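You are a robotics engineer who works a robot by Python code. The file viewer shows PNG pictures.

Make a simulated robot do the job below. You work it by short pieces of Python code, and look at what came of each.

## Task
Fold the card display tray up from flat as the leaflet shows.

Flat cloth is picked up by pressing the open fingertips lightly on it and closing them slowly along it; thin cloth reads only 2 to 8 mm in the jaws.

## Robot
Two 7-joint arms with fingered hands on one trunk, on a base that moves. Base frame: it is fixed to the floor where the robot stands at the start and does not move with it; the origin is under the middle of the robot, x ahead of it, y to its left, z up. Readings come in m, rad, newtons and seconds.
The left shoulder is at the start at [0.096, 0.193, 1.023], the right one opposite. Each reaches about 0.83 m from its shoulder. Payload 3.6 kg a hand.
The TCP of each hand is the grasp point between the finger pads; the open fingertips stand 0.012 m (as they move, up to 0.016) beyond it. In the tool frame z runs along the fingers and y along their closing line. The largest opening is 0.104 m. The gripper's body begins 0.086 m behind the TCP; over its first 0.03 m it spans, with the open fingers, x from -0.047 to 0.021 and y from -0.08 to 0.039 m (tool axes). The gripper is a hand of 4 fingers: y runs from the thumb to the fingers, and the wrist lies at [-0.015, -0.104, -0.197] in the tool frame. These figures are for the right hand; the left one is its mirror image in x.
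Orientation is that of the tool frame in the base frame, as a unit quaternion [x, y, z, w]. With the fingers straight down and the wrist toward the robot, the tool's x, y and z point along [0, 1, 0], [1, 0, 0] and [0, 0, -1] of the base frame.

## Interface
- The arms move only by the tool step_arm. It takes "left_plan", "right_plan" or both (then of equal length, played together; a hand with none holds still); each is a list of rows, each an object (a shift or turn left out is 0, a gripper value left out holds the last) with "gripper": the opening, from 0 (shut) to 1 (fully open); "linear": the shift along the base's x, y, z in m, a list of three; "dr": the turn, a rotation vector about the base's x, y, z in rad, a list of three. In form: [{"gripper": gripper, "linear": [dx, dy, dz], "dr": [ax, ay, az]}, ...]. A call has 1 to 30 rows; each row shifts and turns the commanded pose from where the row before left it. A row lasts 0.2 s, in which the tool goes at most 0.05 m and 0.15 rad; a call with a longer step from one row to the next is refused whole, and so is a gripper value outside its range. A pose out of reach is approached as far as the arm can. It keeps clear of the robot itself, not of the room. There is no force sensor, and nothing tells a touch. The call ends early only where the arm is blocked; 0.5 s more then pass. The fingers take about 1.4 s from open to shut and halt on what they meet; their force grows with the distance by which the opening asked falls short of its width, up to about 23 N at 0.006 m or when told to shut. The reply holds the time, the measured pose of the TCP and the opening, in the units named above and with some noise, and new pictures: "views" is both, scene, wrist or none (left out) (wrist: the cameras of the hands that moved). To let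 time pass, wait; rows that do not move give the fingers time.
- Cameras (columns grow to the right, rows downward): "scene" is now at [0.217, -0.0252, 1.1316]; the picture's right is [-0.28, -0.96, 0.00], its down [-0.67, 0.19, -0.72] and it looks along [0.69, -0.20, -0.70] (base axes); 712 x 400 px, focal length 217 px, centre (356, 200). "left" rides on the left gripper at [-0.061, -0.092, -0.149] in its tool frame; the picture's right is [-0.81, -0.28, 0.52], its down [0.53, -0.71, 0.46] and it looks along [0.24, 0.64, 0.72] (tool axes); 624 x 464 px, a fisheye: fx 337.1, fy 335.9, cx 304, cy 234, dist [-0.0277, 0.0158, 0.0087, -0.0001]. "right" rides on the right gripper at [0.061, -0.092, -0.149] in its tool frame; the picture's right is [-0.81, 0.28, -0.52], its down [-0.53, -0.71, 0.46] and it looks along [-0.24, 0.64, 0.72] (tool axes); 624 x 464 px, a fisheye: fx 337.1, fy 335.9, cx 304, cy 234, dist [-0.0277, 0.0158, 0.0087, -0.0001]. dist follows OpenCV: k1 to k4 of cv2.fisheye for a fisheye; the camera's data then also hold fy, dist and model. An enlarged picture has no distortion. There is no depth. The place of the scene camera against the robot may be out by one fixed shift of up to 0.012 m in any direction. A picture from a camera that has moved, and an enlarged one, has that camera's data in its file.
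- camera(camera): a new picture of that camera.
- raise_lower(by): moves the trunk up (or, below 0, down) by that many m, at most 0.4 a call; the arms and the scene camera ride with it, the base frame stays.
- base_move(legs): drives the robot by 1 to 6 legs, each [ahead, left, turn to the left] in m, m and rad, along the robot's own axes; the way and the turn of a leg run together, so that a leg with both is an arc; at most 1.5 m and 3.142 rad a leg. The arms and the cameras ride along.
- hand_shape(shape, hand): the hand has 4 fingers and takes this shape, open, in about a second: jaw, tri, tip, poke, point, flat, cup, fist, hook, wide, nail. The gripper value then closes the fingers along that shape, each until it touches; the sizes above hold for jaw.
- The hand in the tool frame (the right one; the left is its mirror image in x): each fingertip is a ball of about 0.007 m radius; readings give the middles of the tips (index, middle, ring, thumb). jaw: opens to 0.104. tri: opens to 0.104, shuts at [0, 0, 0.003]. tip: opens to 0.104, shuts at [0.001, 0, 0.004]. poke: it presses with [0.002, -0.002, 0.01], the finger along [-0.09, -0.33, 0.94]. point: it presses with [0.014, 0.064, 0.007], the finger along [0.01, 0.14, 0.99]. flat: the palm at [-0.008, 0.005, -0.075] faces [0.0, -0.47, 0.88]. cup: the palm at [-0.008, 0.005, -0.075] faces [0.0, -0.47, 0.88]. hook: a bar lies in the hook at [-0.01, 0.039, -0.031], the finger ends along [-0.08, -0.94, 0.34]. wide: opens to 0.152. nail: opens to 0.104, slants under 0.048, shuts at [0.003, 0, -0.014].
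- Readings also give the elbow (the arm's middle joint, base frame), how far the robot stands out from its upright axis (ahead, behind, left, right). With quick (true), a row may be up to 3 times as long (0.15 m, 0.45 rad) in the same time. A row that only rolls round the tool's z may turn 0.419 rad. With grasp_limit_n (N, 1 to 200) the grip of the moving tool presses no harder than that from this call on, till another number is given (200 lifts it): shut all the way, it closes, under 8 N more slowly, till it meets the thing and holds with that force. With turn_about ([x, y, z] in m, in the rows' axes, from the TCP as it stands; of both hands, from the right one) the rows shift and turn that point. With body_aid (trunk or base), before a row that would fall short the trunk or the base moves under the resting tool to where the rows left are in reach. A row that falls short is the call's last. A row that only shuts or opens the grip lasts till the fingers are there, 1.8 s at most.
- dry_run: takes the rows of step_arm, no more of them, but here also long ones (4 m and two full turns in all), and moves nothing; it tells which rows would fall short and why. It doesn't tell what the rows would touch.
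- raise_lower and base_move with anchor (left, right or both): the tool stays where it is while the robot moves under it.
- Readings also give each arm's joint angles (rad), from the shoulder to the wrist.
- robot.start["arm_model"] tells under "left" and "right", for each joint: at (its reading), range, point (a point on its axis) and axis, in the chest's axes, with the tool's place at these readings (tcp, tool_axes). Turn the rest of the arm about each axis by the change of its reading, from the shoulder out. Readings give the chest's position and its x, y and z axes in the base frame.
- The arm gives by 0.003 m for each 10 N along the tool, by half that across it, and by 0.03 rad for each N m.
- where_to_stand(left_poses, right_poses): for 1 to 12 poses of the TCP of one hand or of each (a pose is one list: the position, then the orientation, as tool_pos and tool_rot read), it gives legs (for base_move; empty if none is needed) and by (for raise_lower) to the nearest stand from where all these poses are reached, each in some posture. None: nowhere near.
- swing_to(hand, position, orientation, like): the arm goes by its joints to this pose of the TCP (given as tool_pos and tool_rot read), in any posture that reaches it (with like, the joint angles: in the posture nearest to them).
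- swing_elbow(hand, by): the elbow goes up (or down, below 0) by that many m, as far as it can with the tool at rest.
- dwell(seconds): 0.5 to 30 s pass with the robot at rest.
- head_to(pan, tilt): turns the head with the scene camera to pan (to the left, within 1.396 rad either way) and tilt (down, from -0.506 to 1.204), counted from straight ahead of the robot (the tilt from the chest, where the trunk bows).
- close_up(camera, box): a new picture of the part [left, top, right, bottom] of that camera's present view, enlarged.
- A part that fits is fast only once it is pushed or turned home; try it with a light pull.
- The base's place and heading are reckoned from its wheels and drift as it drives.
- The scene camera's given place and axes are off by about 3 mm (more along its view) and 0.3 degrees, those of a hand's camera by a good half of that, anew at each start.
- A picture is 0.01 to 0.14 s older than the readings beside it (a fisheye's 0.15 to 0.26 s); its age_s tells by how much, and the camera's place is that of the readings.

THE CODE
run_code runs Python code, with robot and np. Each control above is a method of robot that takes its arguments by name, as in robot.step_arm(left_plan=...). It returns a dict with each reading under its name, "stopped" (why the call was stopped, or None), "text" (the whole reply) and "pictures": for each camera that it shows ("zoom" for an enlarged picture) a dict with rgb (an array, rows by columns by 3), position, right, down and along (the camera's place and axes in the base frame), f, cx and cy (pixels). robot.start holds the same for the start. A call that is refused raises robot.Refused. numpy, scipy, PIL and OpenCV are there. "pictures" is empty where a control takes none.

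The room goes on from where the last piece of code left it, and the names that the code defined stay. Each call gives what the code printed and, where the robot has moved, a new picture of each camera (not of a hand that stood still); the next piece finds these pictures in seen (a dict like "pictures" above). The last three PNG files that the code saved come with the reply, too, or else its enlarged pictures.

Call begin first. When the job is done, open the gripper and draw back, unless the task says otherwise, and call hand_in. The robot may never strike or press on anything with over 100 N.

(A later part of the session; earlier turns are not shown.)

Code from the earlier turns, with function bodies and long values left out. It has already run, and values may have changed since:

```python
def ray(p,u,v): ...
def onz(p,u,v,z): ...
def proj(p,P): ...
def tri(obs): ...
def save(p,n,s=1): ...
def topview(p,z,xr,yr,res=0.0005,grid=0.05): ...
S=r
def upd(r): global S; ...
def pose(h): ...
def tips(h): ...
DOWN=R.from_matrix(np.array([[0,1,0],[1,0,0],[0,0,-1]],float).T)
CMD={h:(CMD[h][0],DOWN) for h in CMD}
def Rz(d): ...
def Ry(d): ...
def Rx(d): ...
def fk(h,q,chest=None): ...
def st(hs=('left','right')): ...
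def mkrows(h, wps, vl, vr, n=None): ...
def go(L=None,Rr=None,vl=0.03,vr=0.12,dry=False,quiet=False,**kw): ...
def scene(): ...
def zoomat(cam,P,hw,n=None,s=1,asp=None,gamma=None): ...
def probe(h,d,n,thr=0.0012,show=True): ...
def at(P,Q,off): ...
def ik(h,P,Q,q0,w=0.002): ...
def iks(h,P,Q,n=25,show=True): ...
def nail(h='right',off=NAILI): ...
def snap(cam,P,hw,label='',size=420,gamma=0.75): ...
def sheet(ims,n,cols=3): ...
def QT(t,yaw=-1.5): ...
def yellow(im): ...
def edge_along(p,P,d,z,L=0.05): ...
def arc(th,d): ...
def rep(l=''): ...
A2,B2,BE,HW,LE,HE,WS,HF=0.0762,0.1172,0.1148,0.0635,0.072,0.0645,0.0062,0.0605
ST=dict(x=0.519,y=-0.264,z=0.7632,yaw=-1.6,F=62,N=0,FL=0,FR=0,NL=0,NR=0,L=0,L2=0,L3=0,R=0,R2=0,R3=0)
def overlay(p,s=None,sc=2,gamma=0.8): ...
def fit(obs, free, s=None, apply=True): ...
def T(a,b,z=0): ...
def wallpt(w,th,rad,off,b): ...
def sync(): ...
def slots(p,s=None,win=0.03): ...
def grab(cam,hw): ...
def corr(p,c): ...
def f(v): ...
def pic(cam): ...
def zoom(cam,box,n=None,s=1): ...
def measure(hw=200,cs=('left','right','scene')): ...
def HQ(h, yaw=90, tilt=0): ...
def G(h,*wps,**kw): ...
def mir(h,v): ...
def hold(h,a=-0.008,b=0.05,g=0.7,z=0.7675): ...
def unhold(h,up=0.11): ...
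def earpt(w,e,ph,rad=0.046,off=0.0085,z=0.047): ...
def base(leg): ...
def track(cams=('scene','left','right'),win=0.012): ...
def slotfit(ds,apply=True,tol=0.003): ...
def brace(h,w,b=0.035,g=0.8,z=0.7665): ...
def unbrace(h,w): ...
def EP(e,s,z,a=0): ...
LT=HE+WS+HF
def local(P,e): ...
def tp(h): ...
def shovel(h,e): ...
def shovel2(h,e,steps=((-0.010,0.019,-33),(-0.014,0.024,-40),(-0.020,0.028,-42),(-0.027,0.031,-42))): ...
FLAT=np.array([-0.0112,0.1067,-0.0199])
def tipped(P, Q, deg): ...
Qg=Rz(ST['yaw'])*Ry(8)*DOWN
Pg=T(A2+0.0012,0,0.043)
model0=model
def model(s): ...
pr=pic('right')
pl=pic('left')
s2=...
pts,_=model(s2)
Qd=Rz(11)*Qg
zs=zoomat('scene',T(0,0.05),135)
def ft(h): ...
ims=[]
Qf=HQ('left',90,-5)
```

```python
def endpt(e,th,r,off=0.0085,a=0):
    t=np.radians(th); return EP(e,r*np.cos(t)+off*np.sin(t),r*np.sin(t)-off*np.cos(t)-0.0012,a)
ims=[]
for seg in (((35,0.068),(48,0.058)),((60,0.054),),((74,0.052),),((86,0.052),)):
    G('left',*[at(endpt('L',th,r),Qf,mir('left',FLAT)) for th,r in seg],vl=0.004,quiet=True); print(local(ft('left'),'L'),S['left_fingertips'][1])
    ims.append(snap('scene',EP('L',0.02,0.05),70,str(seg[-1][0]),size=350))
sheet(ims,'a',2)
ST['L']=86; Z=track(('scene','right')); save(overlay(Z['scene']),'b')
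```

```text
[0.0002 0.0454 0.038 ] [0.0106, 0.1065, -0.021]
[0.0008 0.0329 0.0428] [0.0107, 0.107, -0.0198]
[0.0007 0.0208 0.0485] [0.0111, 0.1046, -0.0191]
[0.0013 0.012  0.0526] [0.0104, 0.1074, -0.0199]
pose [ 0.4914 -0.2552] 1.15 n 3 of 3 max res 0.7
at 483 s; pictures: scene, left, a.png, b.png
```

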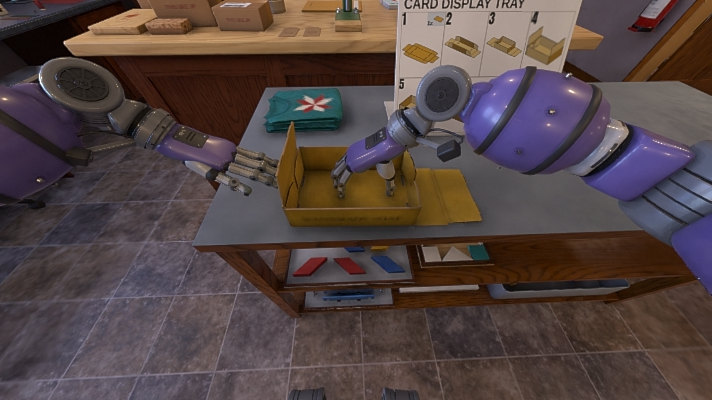

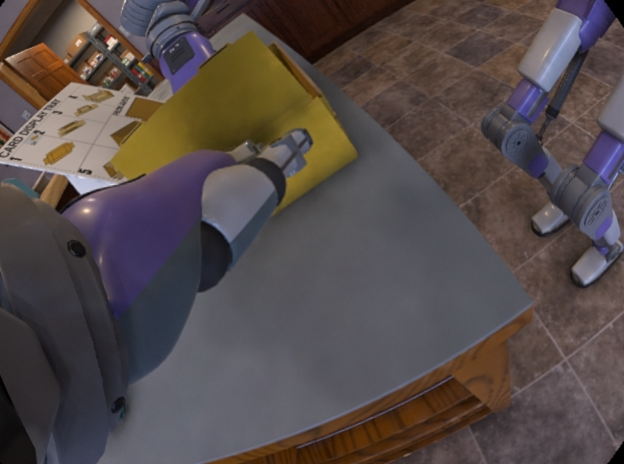

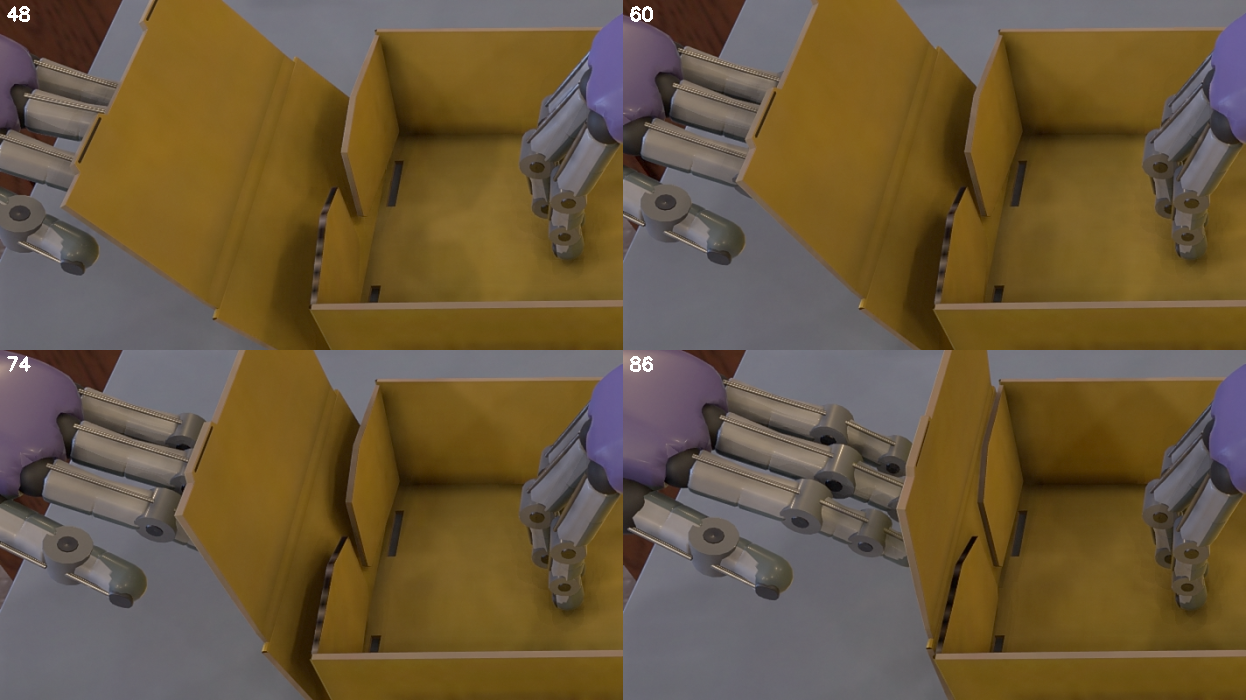

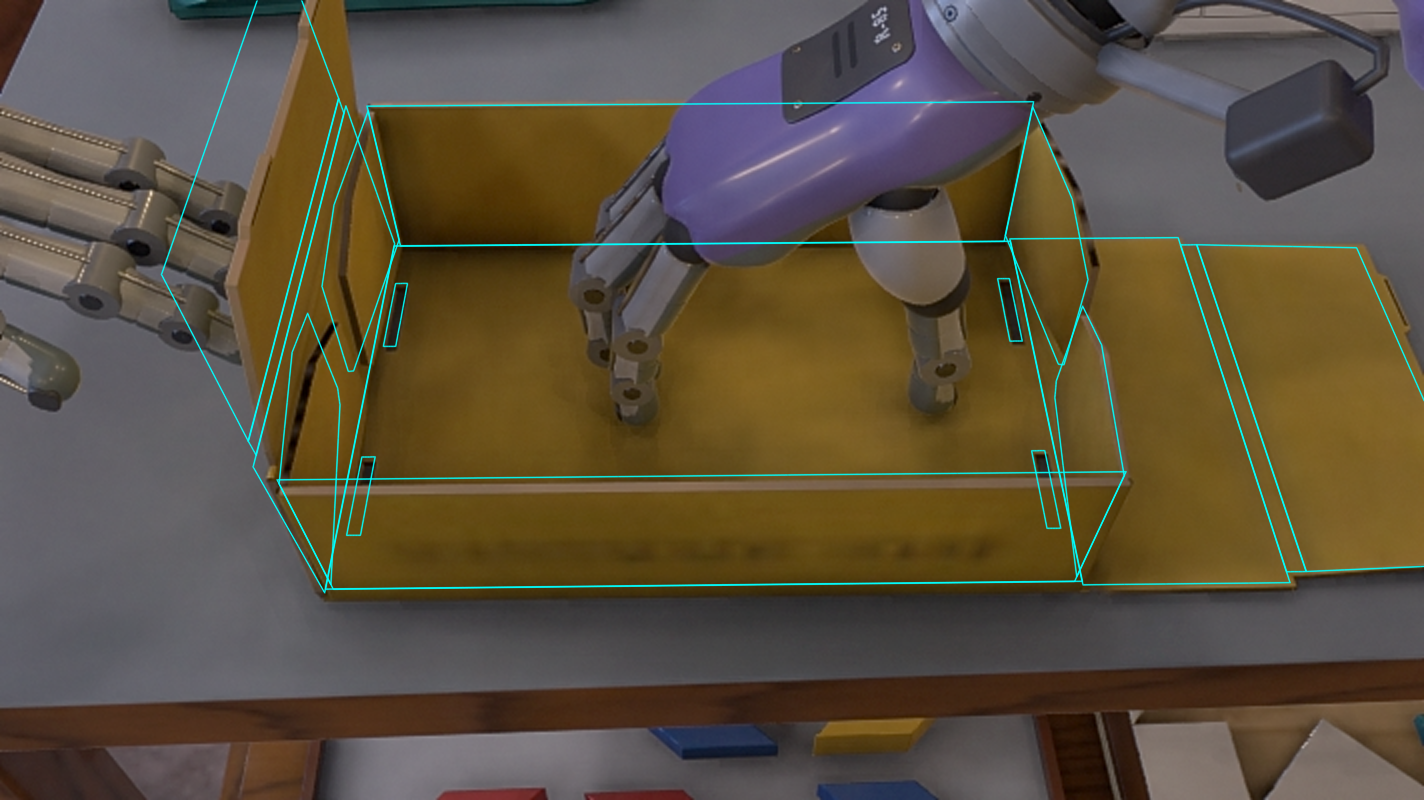

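```python
G('left',*[at(endpt('L',th,r),Qf,mir('left',FLAT)) for th,r in ((75,0.052),(60,0.052),(45,0.052),(36,0.054))],vl=0.006,quiet=True)
G('left',at(EP('L',0.13,0.025),Qf,mir('left',FLAT)),at(EP('L',0.17,0.05),Qf,mir('left',FLAT)),at(EP('L',0.17,0.17),Qf,mir('left',FLAT)),vl=0.02,quiet=True)
unhold('right',0.12)
G('right',([0.52,-0.46,0.92],Rz(70)*DOWN),quiet=True)
upd(robot.hand_shape(shape='jaw',hand='left')); G('left',([0.54,-0.10,0.95],Rz(-50)*DOWN,0.35),quiet=True)
ST.update(L=50,L2=5,L3=5); Z=track(); save(overlay(Z['scene']),'b'); save(overlay(Z['left'],sc=1.5),'a')
```

```text
pose [ 0.4979 -0.2516] -2.39 n 3 of 4 max res 1.5
at 497 s; pictures: scene, right, left, b.png, a.png
```

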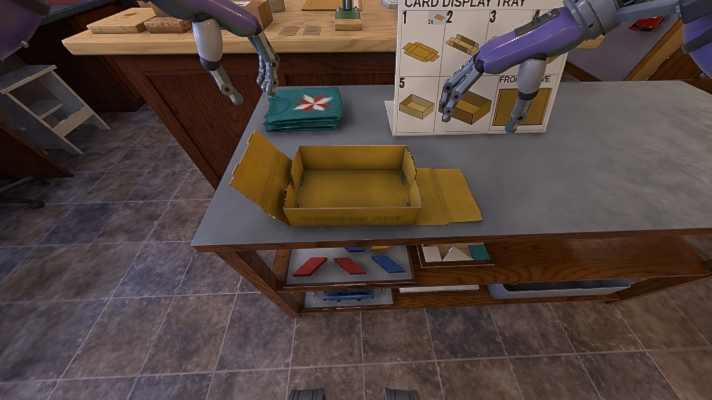

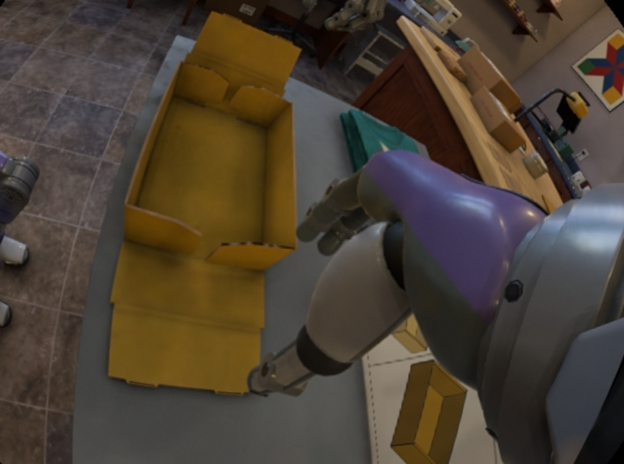

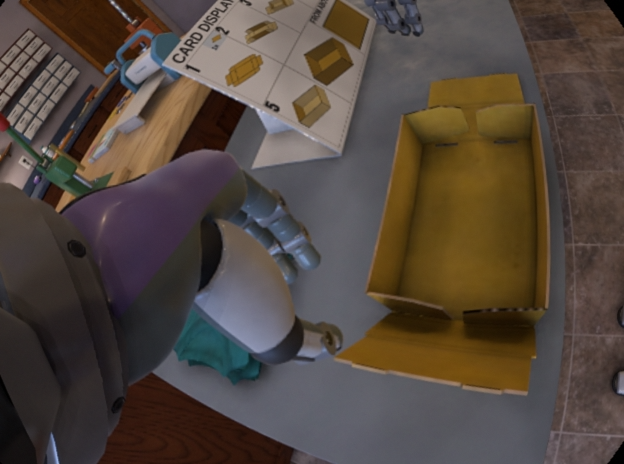

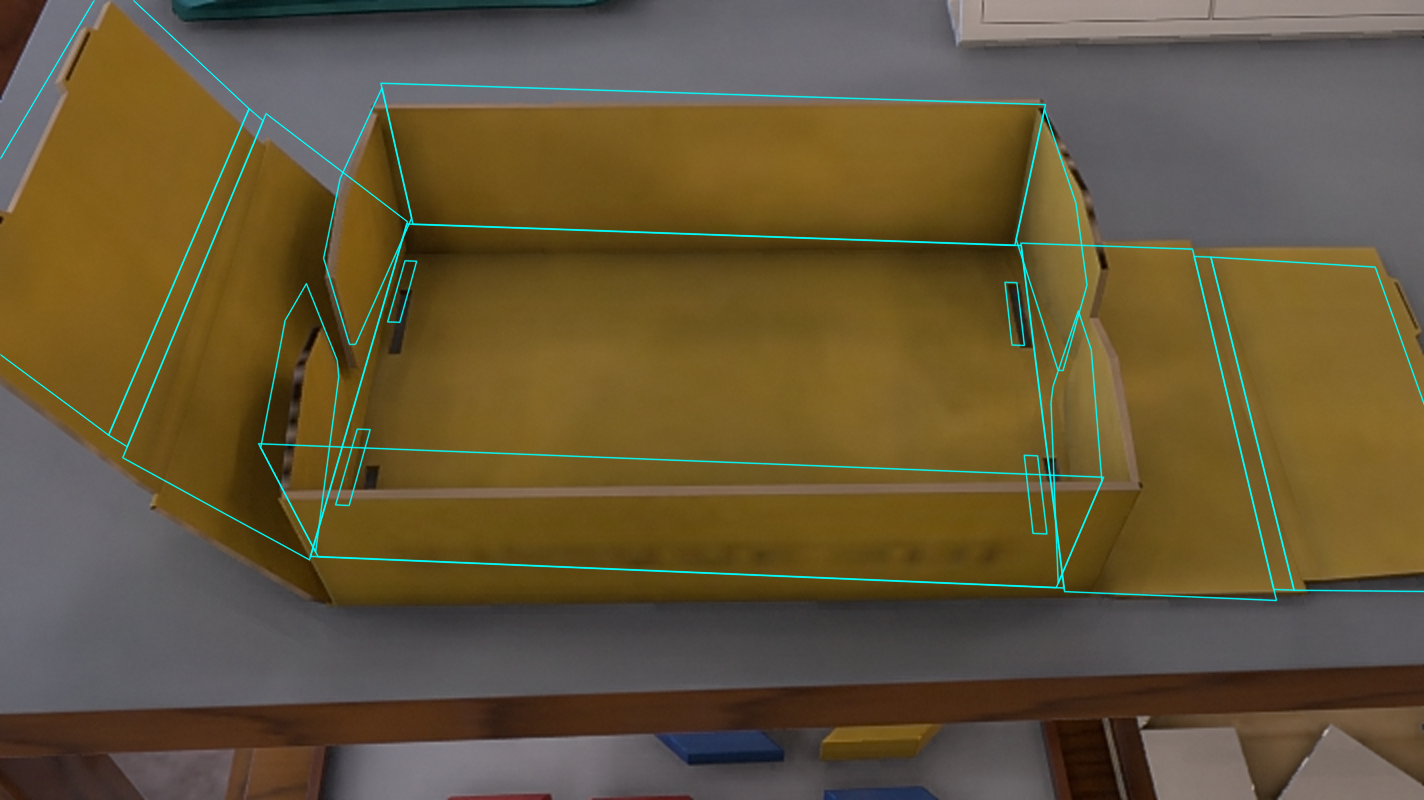

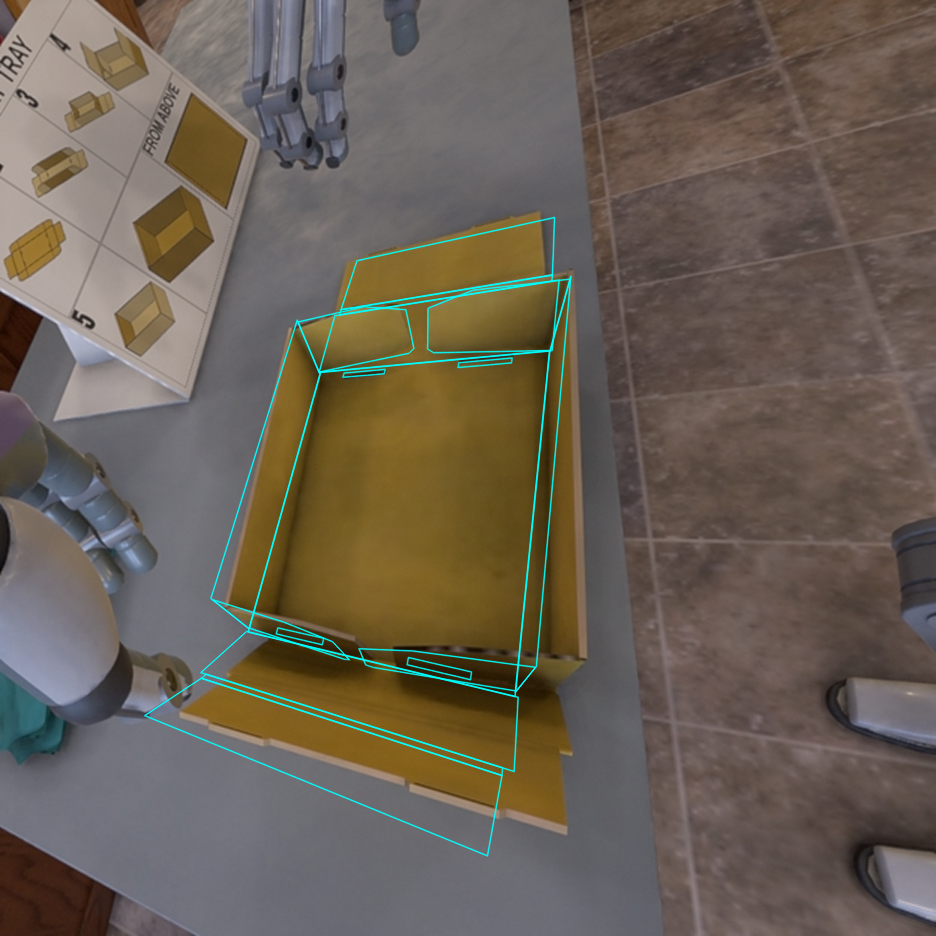

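```python
def model(s):
    s2=dict(s,x=0,y=0,z=0,yaw=0); pts,polys=model0(s2)
    for k in pts:
        if k[0] not in 'sb': pts[k]=pts[k]-[0,0,0.0012*min(1,pts[k][2]/0.02)]
    Rm=Rz(s['yaw'])*Ry(s.get('pitch',0))*Rx(s.get('roll',0)); c=np.array([s['x'],s['y'],s['z']])
    return {k:Rm.apply(v)+c for k,v in pts.items()},polys
fit([(Z['scene'],2,{'wFL':(376,105),'wFR':(1041,103),'wNL':(283,492),'wNR':(1137,485),'sFL':(399,322),'sFR':(1022,316),'LN':(153,501),'LF':(266,143),'L3F':(108,6),'RN':(1305,590)})],['x','y','yaw','F','N','L','L3'])
upd(robot.hand_shape(shape='flat',hand='right'))
Qg=Rz(ST['yaw']-10)*Ry(8)*DOWN; Pg=T(A2+0.0015,-0.012,0.043)
Qfr=HQ('right',90,-5)
wf=[at(EP('R',LT+0.026,0.07,0.02),Qfr,FLAT),at(EP('R',LT+0.026,0.0075,0.02),Qfr,FLAT)]
go(L=[(Pg+[0,0,0.075],Qg,0.35),(Pg,Qg)],Rr=wf,dry=True)
```

```text
{'x': 0.4895, 'y': -0.2563, 'yaw': 1.193, 'F': 83.7341, 'N': 85.4254, 'L': 55.5733, 'L3': 0.7523} resid mm [-0.4  0.3  0.4 -0.6 -0.2  0.1  0.7 -0.3  0.8 -0.4 -0.5 -0.1 -0.2  1.1 -0.1 -1.  -0.6 -1.   0.1  0.7]
11 every row is in reach
left fingertips at the last pose, as now bent (base frame): [[0.591, -0.278, 0.802], [0.594, -0.261, 0.802], [0.598, -0.245, 0.806], [0.542, -0.264, 0.81]]
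right fingertips at the last pose, as now bent (base frame): [[0.491, -0.542, 0.772], [0.513, -0.534, 0.765], [0.535, -0.544, 0.767], [0.458, -0.587, 0.791]]
at 498 s; pictures: scene, right
```

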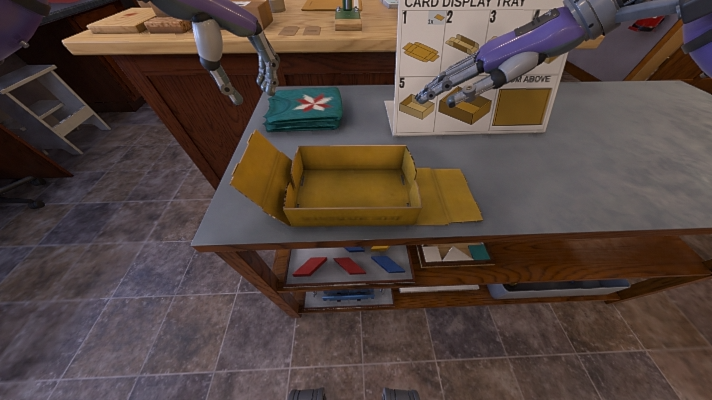

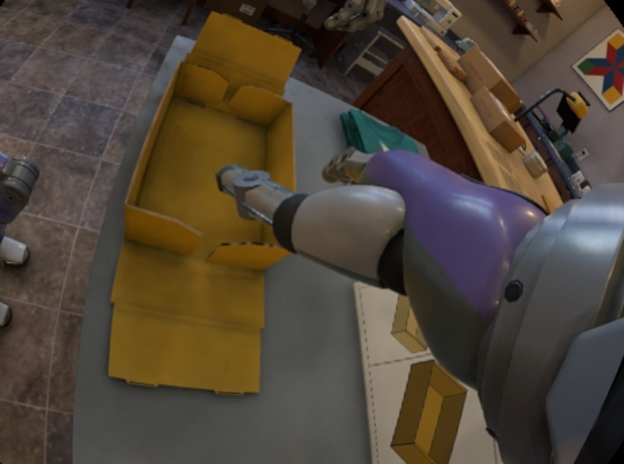

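```python
upd(robot.dwell(seconds=1)); print(S['right_fingertips'])
Pg=T(A2+0.004,-0.012,0.043)
go(L=[(Pg+[0,0,0.085],Qg,0.35),(Pg,Qg)],Rr=[wf[0]],vl=0.015,quiet=True)
G('right',wf[1],vl=0.008); print(tips('right'))
go(L=(None,None,0.0),grasp_limit_n=10); upd(robot.dwell(seconds=0.8))
P1,Q1=tipped(Pg,Qg,12)
G('left',(P1+[0,0,0.004],Rx(-3)*Q1),vl=0.004,vr=0.03); upd(robot.dwell(seconds=0.5))
s2=dict(ST,pitch=-12,roll=-1,z=0.782,x=ST['x']-0.001)
zs=zoomat('scene',T(0,-0.1),125); save(overlay(zs,s2),'a')
```

```text
[[0.0117, 0.0954, -0.0253], [-0.0114, 0.1052, -0.0195], [-0.0329, 0.0966, -0.0242], [0.0401, 0.0554, -0.0459]]
right pos [ 0.5035 -0.6364  0.7412] err mm [-2.7 -1.4 -0.6] rot err deg [-0.2  0.1 -0.3] w 0.096 flat q [1.768, 1.082, -1.155, 1.073, 2.112, -1.548, -1.665]
[[ 0.4904 -0.5437  0.7744]
 [ 0.5133 -0.533   0.7694]
 [ 0.5349 -0.5417  0.7734]
 [ 0.4626 -0.5857  0.7916]]
left pos [ 0.5715 -0.2695  0.8097] err mm [ 1.6 -2.9  3.3] rot err deg [ 0.   0.1 -0.5] w 0.0008 jaw q [2.093, 0.368, -1.414, 1.613, 1.023, -1.44, 1.066]
left pos [ 0.5574 -0.269   0.8459] err mm [ 0.3 -2.1  3.9] rot err deg [ 0.   0.2 -0.5] w 0.0004 jaw q [2.115, 0.457, -1.417, 1.869, 0.846, -1.447, 1.244]
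at 511 s; pictures: scene, right, left, a.png
```

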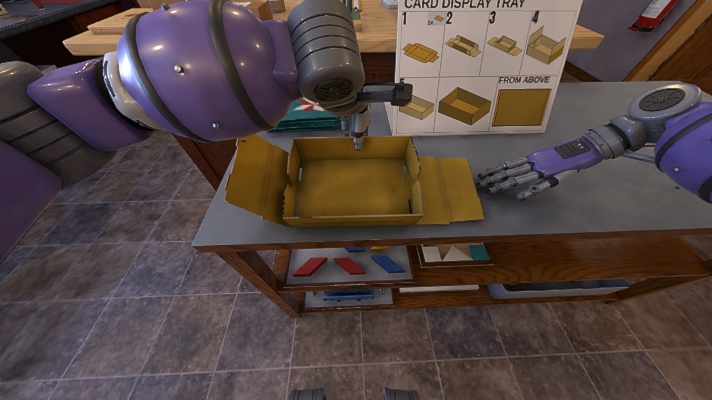

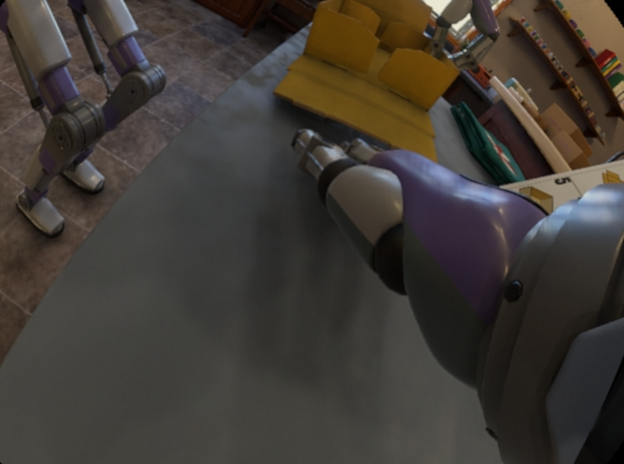

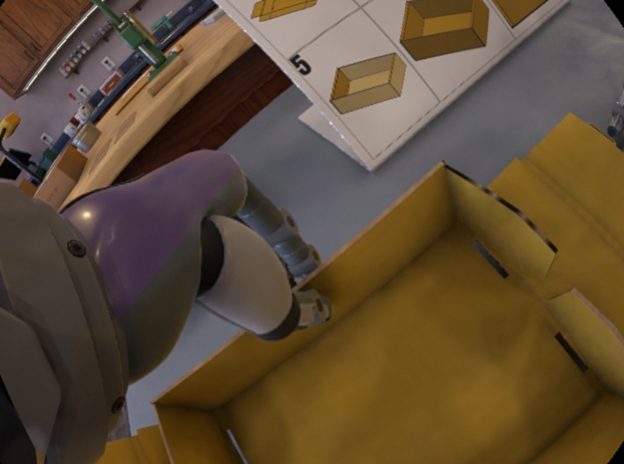

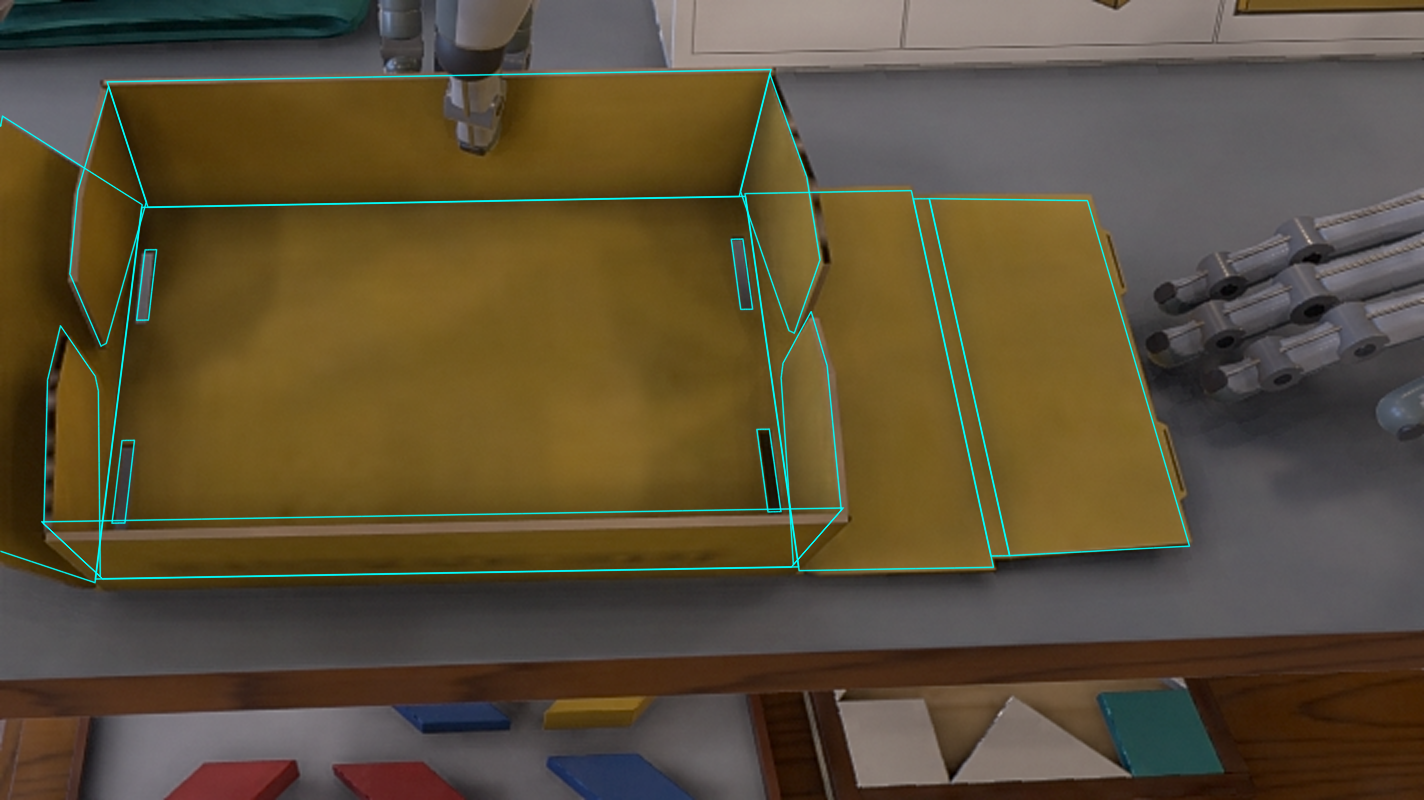

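```python
G('right',at(EP('R',0.108,0.008,0.02),Qfr,FLAT),vl=0.005)
G('left',(Pg+[0,0,-0.002],Qg),vl=0.004,vr=0.03)
go(L=(None,None,0.35),grasp_limit_n=200,quiet=True)
G('left',(Pg+[0,0,0.085],None),(T(0,0.03,0.125),HQ('left',70,0),0.8),vl=0.02,quiet=True)
ST.update(R=3,R3=15)
hold('left',a=-0.005,b=0.03,g=0.8); upd(robot.dwell(seconds=0.5))
zs=zoomat('scene',T(0,-0.05),135); save(overlay(zs),'a'); print(slots(zs,win=0.012),slots(zoomat('left',T(0,0),200),win=0.012)); print(local(ft('right'),'R'))
```

```text
right pos [ 0.5047 -0.5861  0.7427] err mm [-0.4 -0.3  0.4] rot err deg [-0.2  0.1 -0.3] w 0.096 flat q [1.731, 1.084, -1.14, 1.255, 2.093, -1.442, -1.527]
left pos [ 0.5705 -0.2682  0.8093] err mm [ 0.6 -1.6  4.9] rot err deg [ 0.3  0.2 -0.2] w 0.0004 jaw q [2.086, 0.365, -1.412, 1.611, 1.014, -1.447, 1.072]
left pos [ 0.4864 -0.2285  0.775 ] err mm [ 2.5 -2.1  7.5] rot err deg [-0.6 -0.4 -0.2] w 0.0835 jaw q [1.831, 0.656, -1.21, 1.756, 1.616, -1.197, -0.569]
{'sFL': array([ 0.5282, -0.1383]), 'sFR': array([ 0.5303, -0.3618])} {'sFL': array([ 0.5283, -0.1368]), 'sNL': array([ 0.447 , -0.1377]), 'sNR': array([ 0.4494, -0.362 ])}
[0.0199 0.1084 0.0078]
at 526 s; pictures: scene, right, left, a.png
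```

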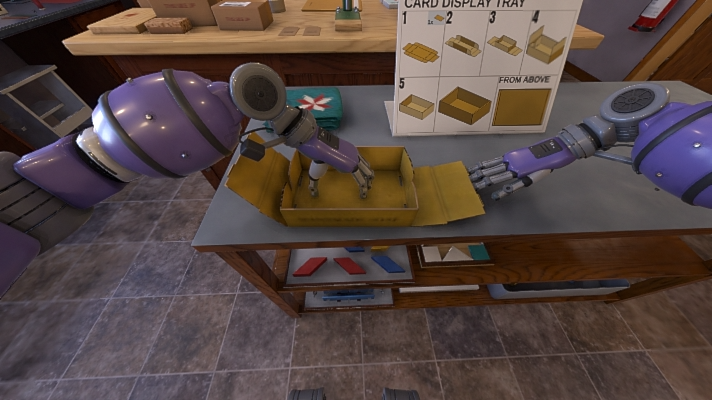

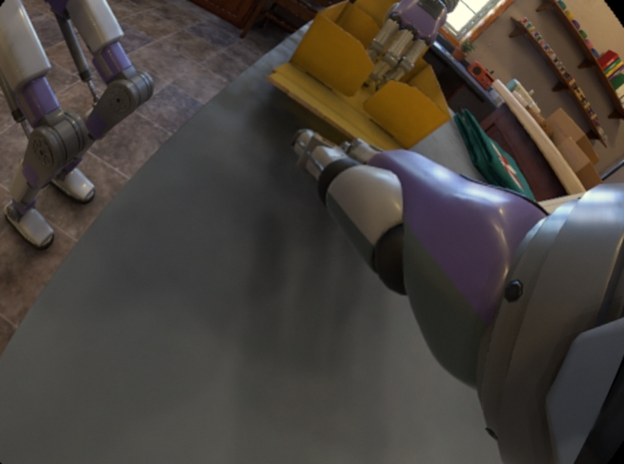

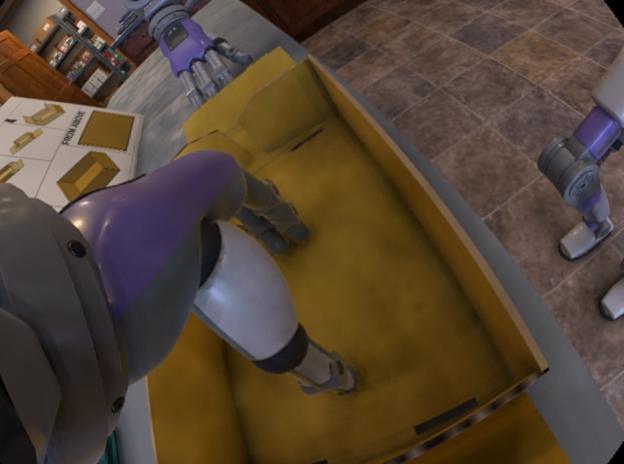

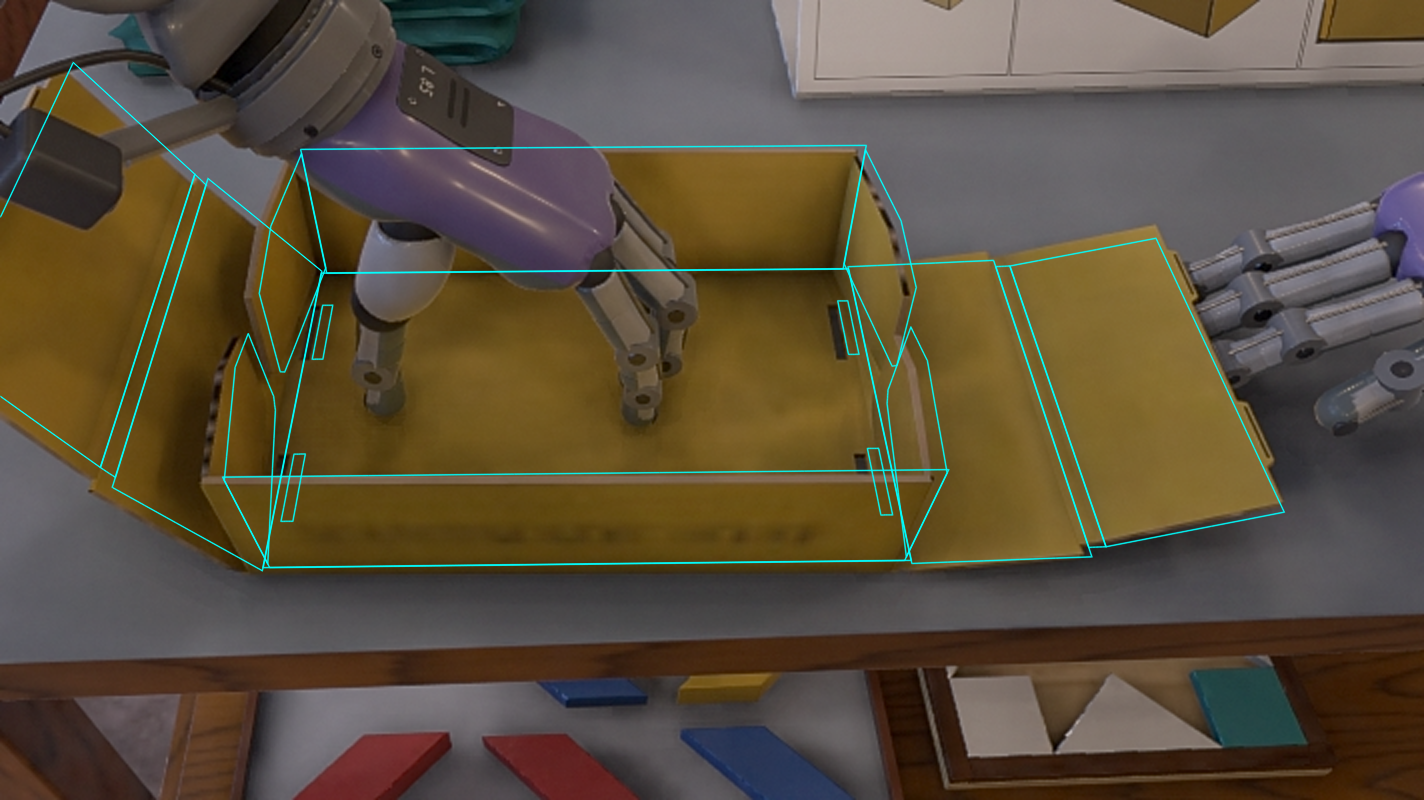

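```python
slotfit([slots(zs,win=0.012),slots(zoomat('left',T(0,0),200),win=0.012)])
Qfr=HQ('right',90,-5); ims=[]
G('right',*[at(EP('R',s,z,a),Qfr,FLAT) for s,z,a in ((0.103,0.0095,0.015),(0.090,0.011,0.01),(0.081,0.0175,0.005),(0.073,0.026,0.0))],vl=0.003)
ims.append(snap('scene',EP('R',0.04,0.04),70,'25',size=350))
for seg in (((35,0.068),(48,0.058)),((60,0.054),(74,0.052)),((86,0.052),)):
    G('right',*[at(endpt('R',th,r),Qfr,FLAT) for th,r in seg],vl=0.004,quiet=True); print(local(ft('right'),'R'))
    ims.append(snap('scene',EP('R',0.02,0.05),70,str(seg[-1][0]),size=350))
sheet(ims,'a',2)
ST.update(R=90,R2=4,R3=4); save(overlay(zoomat('left',EP('R',0,0.04),120),sc=1.5),'b')
```

```text
pose [ 0.4887 -0.2498] 0.53 n 5 of 5 max res 0.8
right pos [ 0.4785 -0.5459  0.7609] err mm [-1.7 -1.3  0.6] rot err deg [-0.5  0.1 -0.3] w 0.096 flat q [1.705, 1.162, -1.115, 1.525, 2.082, -1.344, -1.344]
[0.0007 0.0444 0.0364]
[0.0005 0.0215 0.0459]
[-0.0002  0.011   0.0496]
at 536 s; pictures: scene, right, a.png, b.png
```

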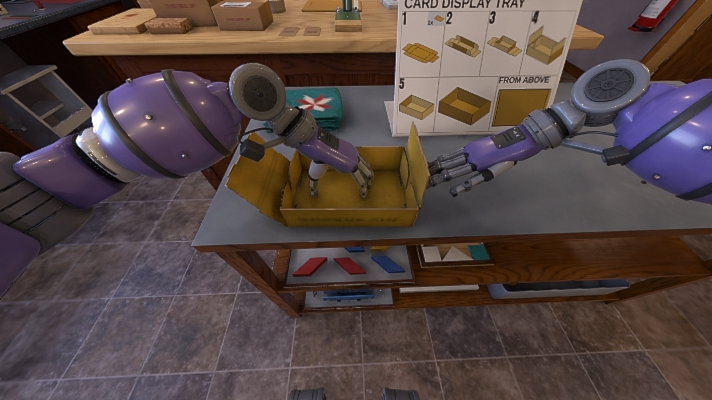

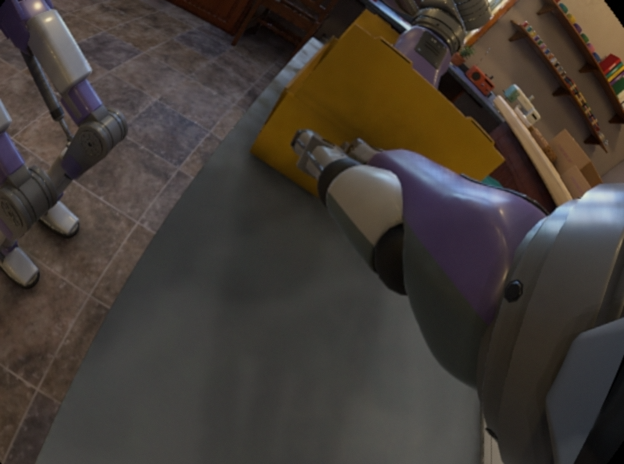

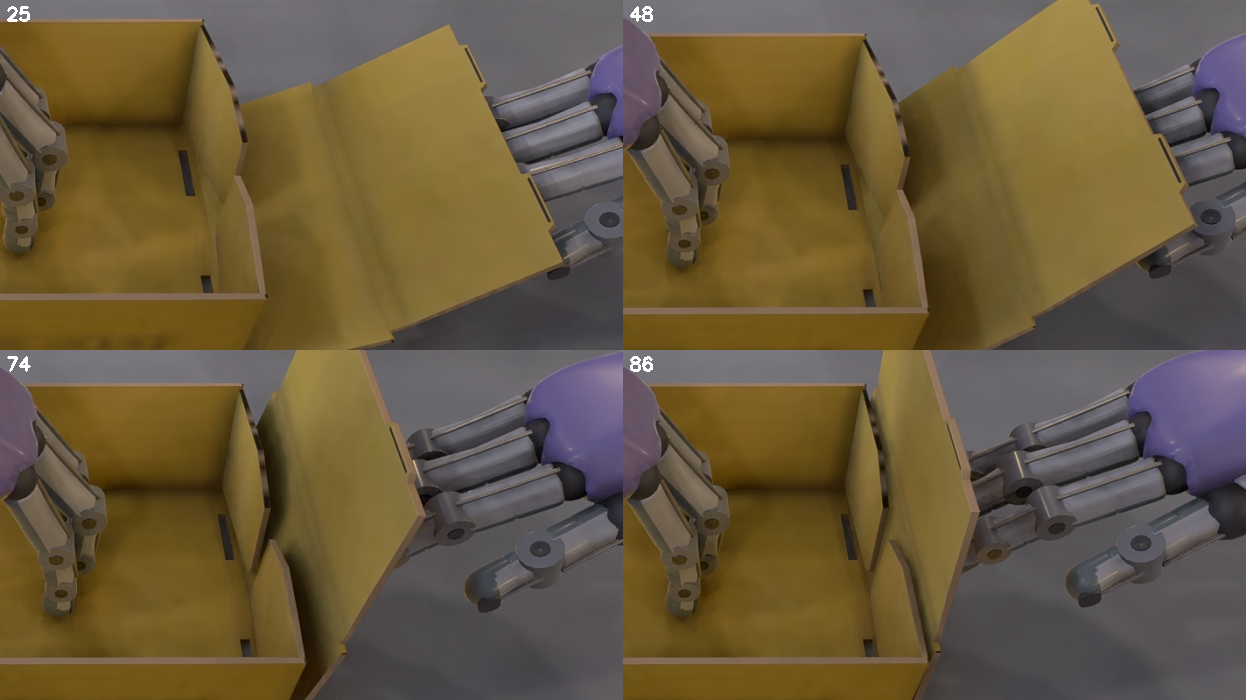

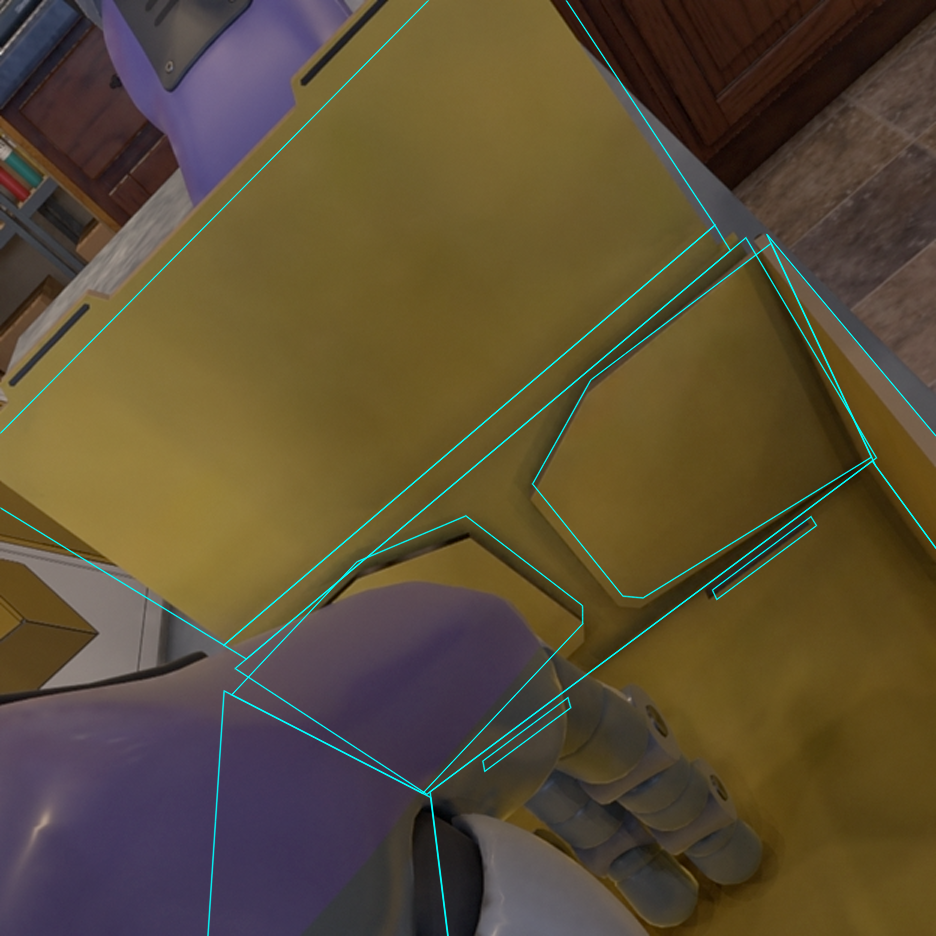

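```python
G('right',*[at(endpt('R',th,r),Qfr,FLAT) for th,r in ((75,0.052),(60,0.052),(45,0.052),(36,0.054))],vl=0.006,quiet=True)
G('right',at(EP('R',0.13,0.025),Qfr,FLAT),at(EP('R',0.19,0.05),Qfr,FLAT),at(EP('R',0.21,0.15),Qfr,FLAT),vl=0.02,quiet=True)
upd(robot.hand_shape(shape='jaw',hand='right')); go(Rr=(None,None,0.5),quiet=True)
G('left',(CMD['left'][0]+[0,0,0.014],None),vl=0.004,quiet=True); go(L=(None,None,0.6),quiet=True)
P=T(-0.005,0.046); G('left',([P[0],P[1],0.783],None),([P[0],P[1],0.767],None),vl=0.004)
def pinch(h,e,th,fi,a=0.0):
    # th, fi: (s,z) of the thumb's and the fingers' ball centres
    th=np.array(th);fi=np.array(fi); d=fi-th; w=np.linalg.norm(d); t=-np.degrees(np.arctan2(d[1],-d[0])); m=(th+fi)/2
    P,Q=at(EP(e,m[0],m[1],a),HQ(h,90,t),[0,0,0.003])
    return (P,Q,float(np.clip((w/2-0.0075)/0.052,0,1)))
def flap(psi,r,th=90):
    t=np.radians(th); p1=t+np.radians(psi/2); p=t+np.radians(psi)
    return np.array([0,-0.0012])+HE*np.array([np.cos(t),np.sin(t)])+WS*np.array([np.cos(p1),np.sin(p1)])+r*np.array([np.cos(p),np.sin(p)])+0.0085*np.array([np.sin(p),-np.cos(p)])
A0=-0.008
d0=np.array([-0.038,0.054])
pre=[pinch('right','R',np.array(f)-d0,f,A0) for f in ((0.10,0.16),(0.10,0.094))]
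G('right',*pre,*[pinch('right','R',(0.009,zt),flap(ps,r),A0) for ps,r,zt in ((50,.042,.048),(90,.045,.047),(180,.032,.035))],dry=True)
ST.update(R=55,R2=3,R3=3); save(overlay(zoomat('scene',T(0,-0.05),135)),'a')
```

```text
left pos [ 0.4842 -0.2045  0.7745] err mm [ 0.9 -0.7  7.5] rot err deg [-0.4 -0.2 -0.2] w 0.0629 jaw q [1.834, 0.717, -1.208, 1.772, 1.656, -1.201, -0.613]
27 every row is in reach
right fingertips at the last pose, as now bent (base frame): [[0.475, -0.332, 0.79], [0.492, -0.332, 0.79], [0.508, -0.331, 0.794], [0.481, -0.398, 0.802]]
at 549 s; pictures: scene, right, left, a.png
```

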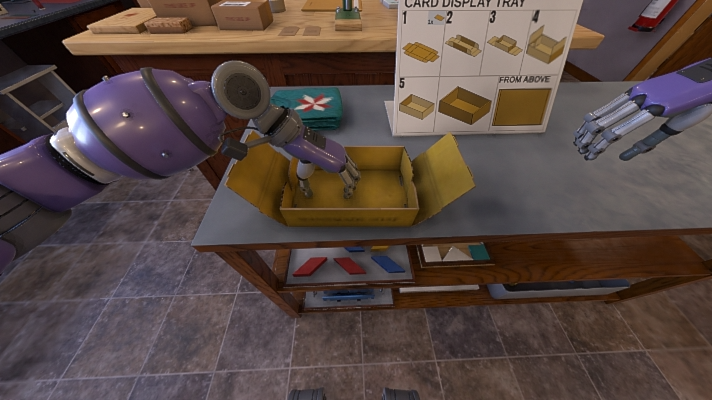

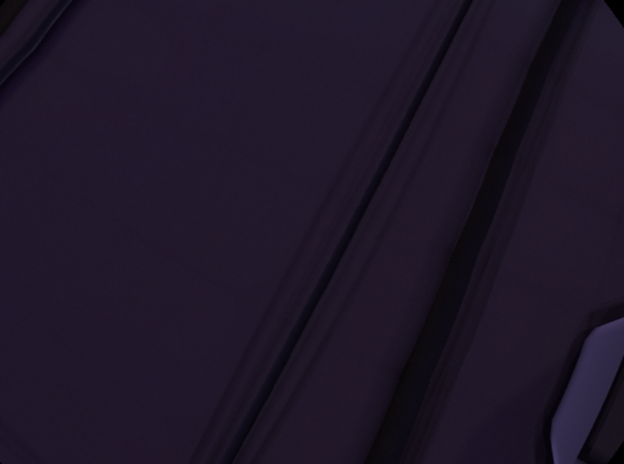

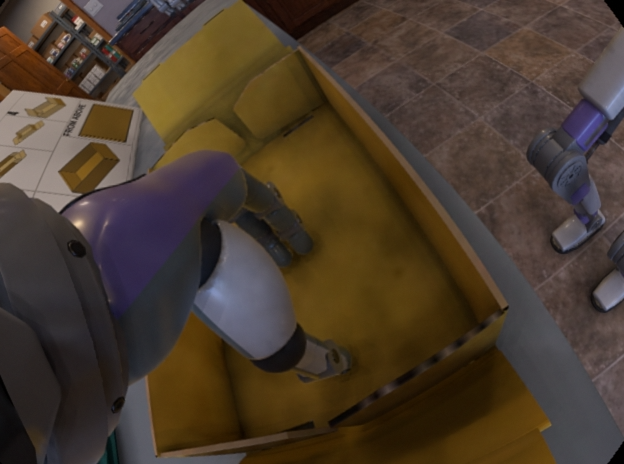

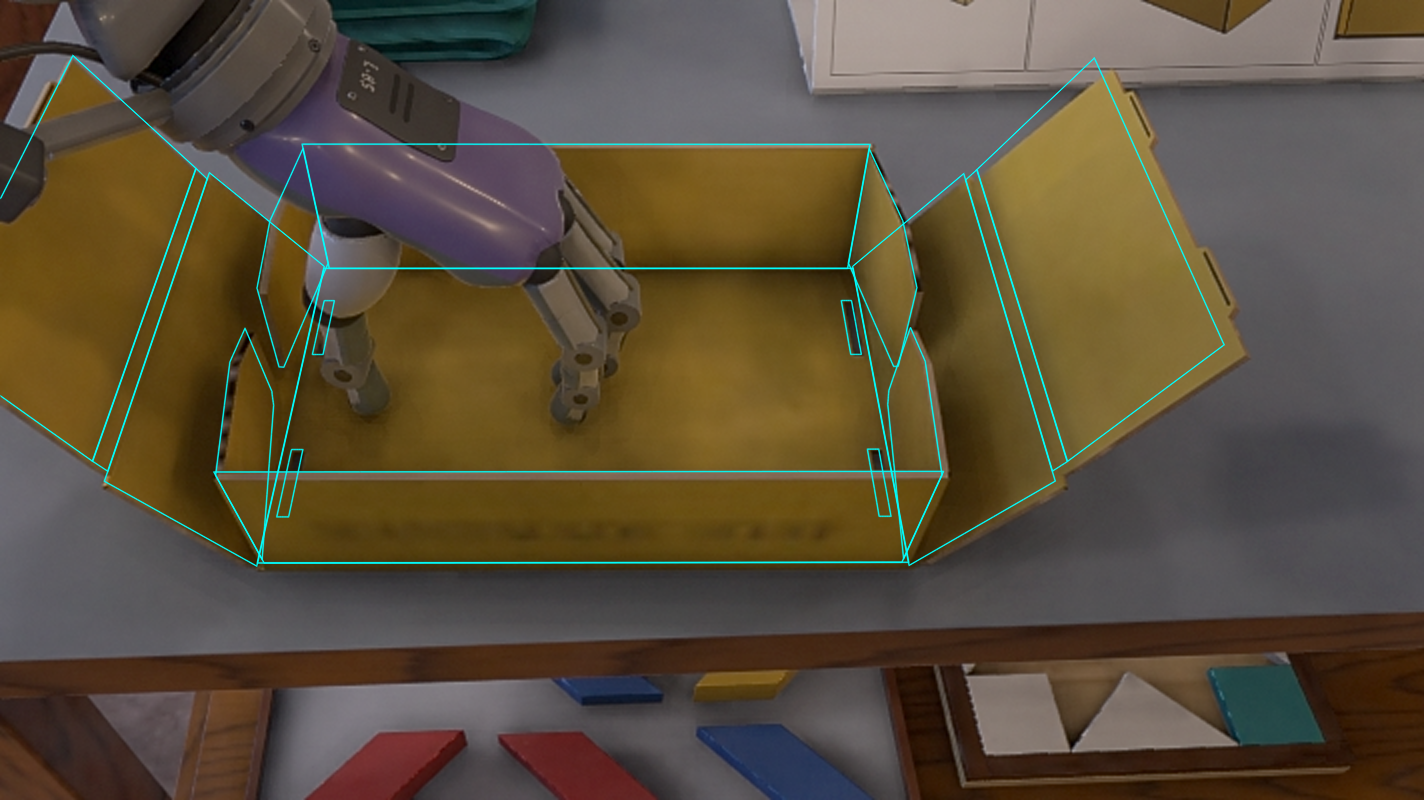

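```python
st()
def camgap(h,q):
    p,A,J=fk(h,q); c=p+A@mir(h,[0.061,-0.092,-0.149]); e,w=J[3],J[5]
    t=np.clip((c-e)@(w-e)/((w-e)@(w-e)),0,1); return round(float(np.linalg.norm(c-(e+t*(w-e)))),3),np.round(e,2),np.round(w,2)
q=np.array(S['right_joint angles']); print(camgap('right',q))
for w in pre+[pinch('right','R',(0.009,zt),flap(ps,r),A0) for ps,r,zt in ((50,.042,.048),(90,.045,.047),(180,.032,.035))]:
    q,e,m=ik('right',w[0],w[1],q); print(np.round(q,2),round(e,4),round(m,2),camgap('right',q),round(w[2],2))
```

```text
left pos [ 0.4842 -0.2045  0.7745] err mm [ 0.9 -0.7  7.5] rot err deg [-0.4 -0.2 -0.2] w 0.0629 jaw q [1.834, 0.717, -1.208, 1.772, 1.656, -1.201, -0.613]
right pos [ 0.4806 -0.68    0.8857] err mm [-0.9  1.6  1.4] rot err deg [-0.3  0.1 -0.3] w 0.0515 jaw q [2.03, 1.171, -1.077, 1.063, 2.1, -1.857, -1.518]
(0.029, array([ 0.22, -0.73,  1.01]), array([ 0.5 , -0.8 ,  1.07]))
[ 1.49  1.11 -0.82  1.36  2.86 -1.44 -1.56] 0.0 0.0 (0.053, array([ 0.21, -0.72,  0.93]), array([ 0.5 , -0.71,  0.93])) 0.49
[ 1.4   1.04 -0.85  1.26  2.83 -1.48 -1.7 ] 0.0 0.03 (0.055, array([ 0.21, -0.71,  0.91]), array([ 0.5 , -0.71,  0.86])) 0.49
[ 1.41  0.94 -0.9   1.57  2.75 -1.1  -1.62] 0.0 0.11 (0.075, array([ 0.23, -0.69,  0.89]), array([ 0.5 , -0.58,  0.87])) 0.5
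[ 1.72  0.96 -1.11  1.74  2.26 -1.01 -1.13] 0.0 0.61 (0.078, array([ 0.26, -0.69,  0.94]), array([ 0.5 , -0.53,  0.96])) 0.48
[ 2.02  0.8  -1.34  1.8   1.74 -1.28 -0.63] 0.0 0.72 (0.076, array([ 0.31, -0.66,  0.98]), array([ 0.5 , -0.44,  1.01])) 0.09
at 549 s; pictures: none, as the robot has not moved
```

```python
def pinch(h,e,th,fi,a=0.0,yaw=90):
    th=np.array(th);fi=np.array(fi); d=fi-th; w=np.linalg.norm(d); t=-np.degrees(np.arctan2(d[1],-d[0])); m=(th+fi)/2
    P,Q=at(EP(e,m[0],m[1],a),HQ(h,yaw,t),[0,0,0.003])
    return (P,Q,float(np.clip((w/2-0.0075)/0.052,0,1)))
for yaw in (80,72):
    q=np.array([1.5,1.1,-0.9,1.4,2.6,-1.3,-1.4])
    for w in [pinch('right','R',np.array(f)-d0,f,A0,yaw) for f in ((0.115,0.12),(0.095,0.092),(0.03,0.098))]+[pinch('right','R',(0.009,zt),flap(ps,r),A0,yaw) for ps,r,zt in ((50,.042,.048),)]:
        q,e,m=ik('right',w[0],w[1],q); print(yaw,np.round(q,2),round(e,4),round(m,2),camgap('right',q))
```

```text
80 [ 1.21  1.16 -0.64  1.45  2.86 -1.28 -1.65] 0.0 0.0 (0.065, array([ 0.17, -0.73,  0.92]), array([ 0.46, -0.72,  0.89]))
80 [ 1.17  1.12 -0.66  1.46  2.84 -1.24 -1.7 ] 0.0 0.02 (0.069, array([ 0.18, -0.73,  0.9 ]), array([ 0.46, -0.7 ,  0.86]))
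80 [ 1.19  1.08 -0.69  1.64  2.79 -1.04 -1.65] 0.0 0.07 (0.078, array([ 0.18, -0.72,  0.89]), array([ 0.46, -0.64,  0.86]))
80 [ 1.23  1.01 -0.75  1.75  2.71 -0.87 -1.59] 0.0 0.15 (0.084, array([ 0.2 , -0.71,  0.88]), array([ 0.46, -0.58,  0.87]))
72 [ 0.97  1.21 -0.42  1.59  2.86 -1.1  -1.66] 0.0001 0.0 (0.075, array([ 0.14, -0.74,  0.91]), array([ 0.43, -0.72,  0.89]))
72 [ 0.94  1.15 -0.45  1.61  2.83 -1.06 -1.7 ] 0.0 0.03 (0.078, array([ 0.15, -0.73,  0.9 ]), array([ 0.43, -0.7 ,  0.86]))
72 [ 0.99  1.1  -0.51  1.77  2.75 -0.86 -1.63] 0.0 0.11 (0.085, array([ 0.16, -0.72,  0.88]), array([ 0.43, -0.63,  0.86]))
72 [ 1.08  1.03 -0.62  1.88  2.65 -0.68 -1.55] 0.0 0.21 (0.089, array([ 0.17, -0.71,  0.87]), array([ 0.43, -0.57,  0.87]))
at 549 s; pictures: none, as the robot has not moved
```

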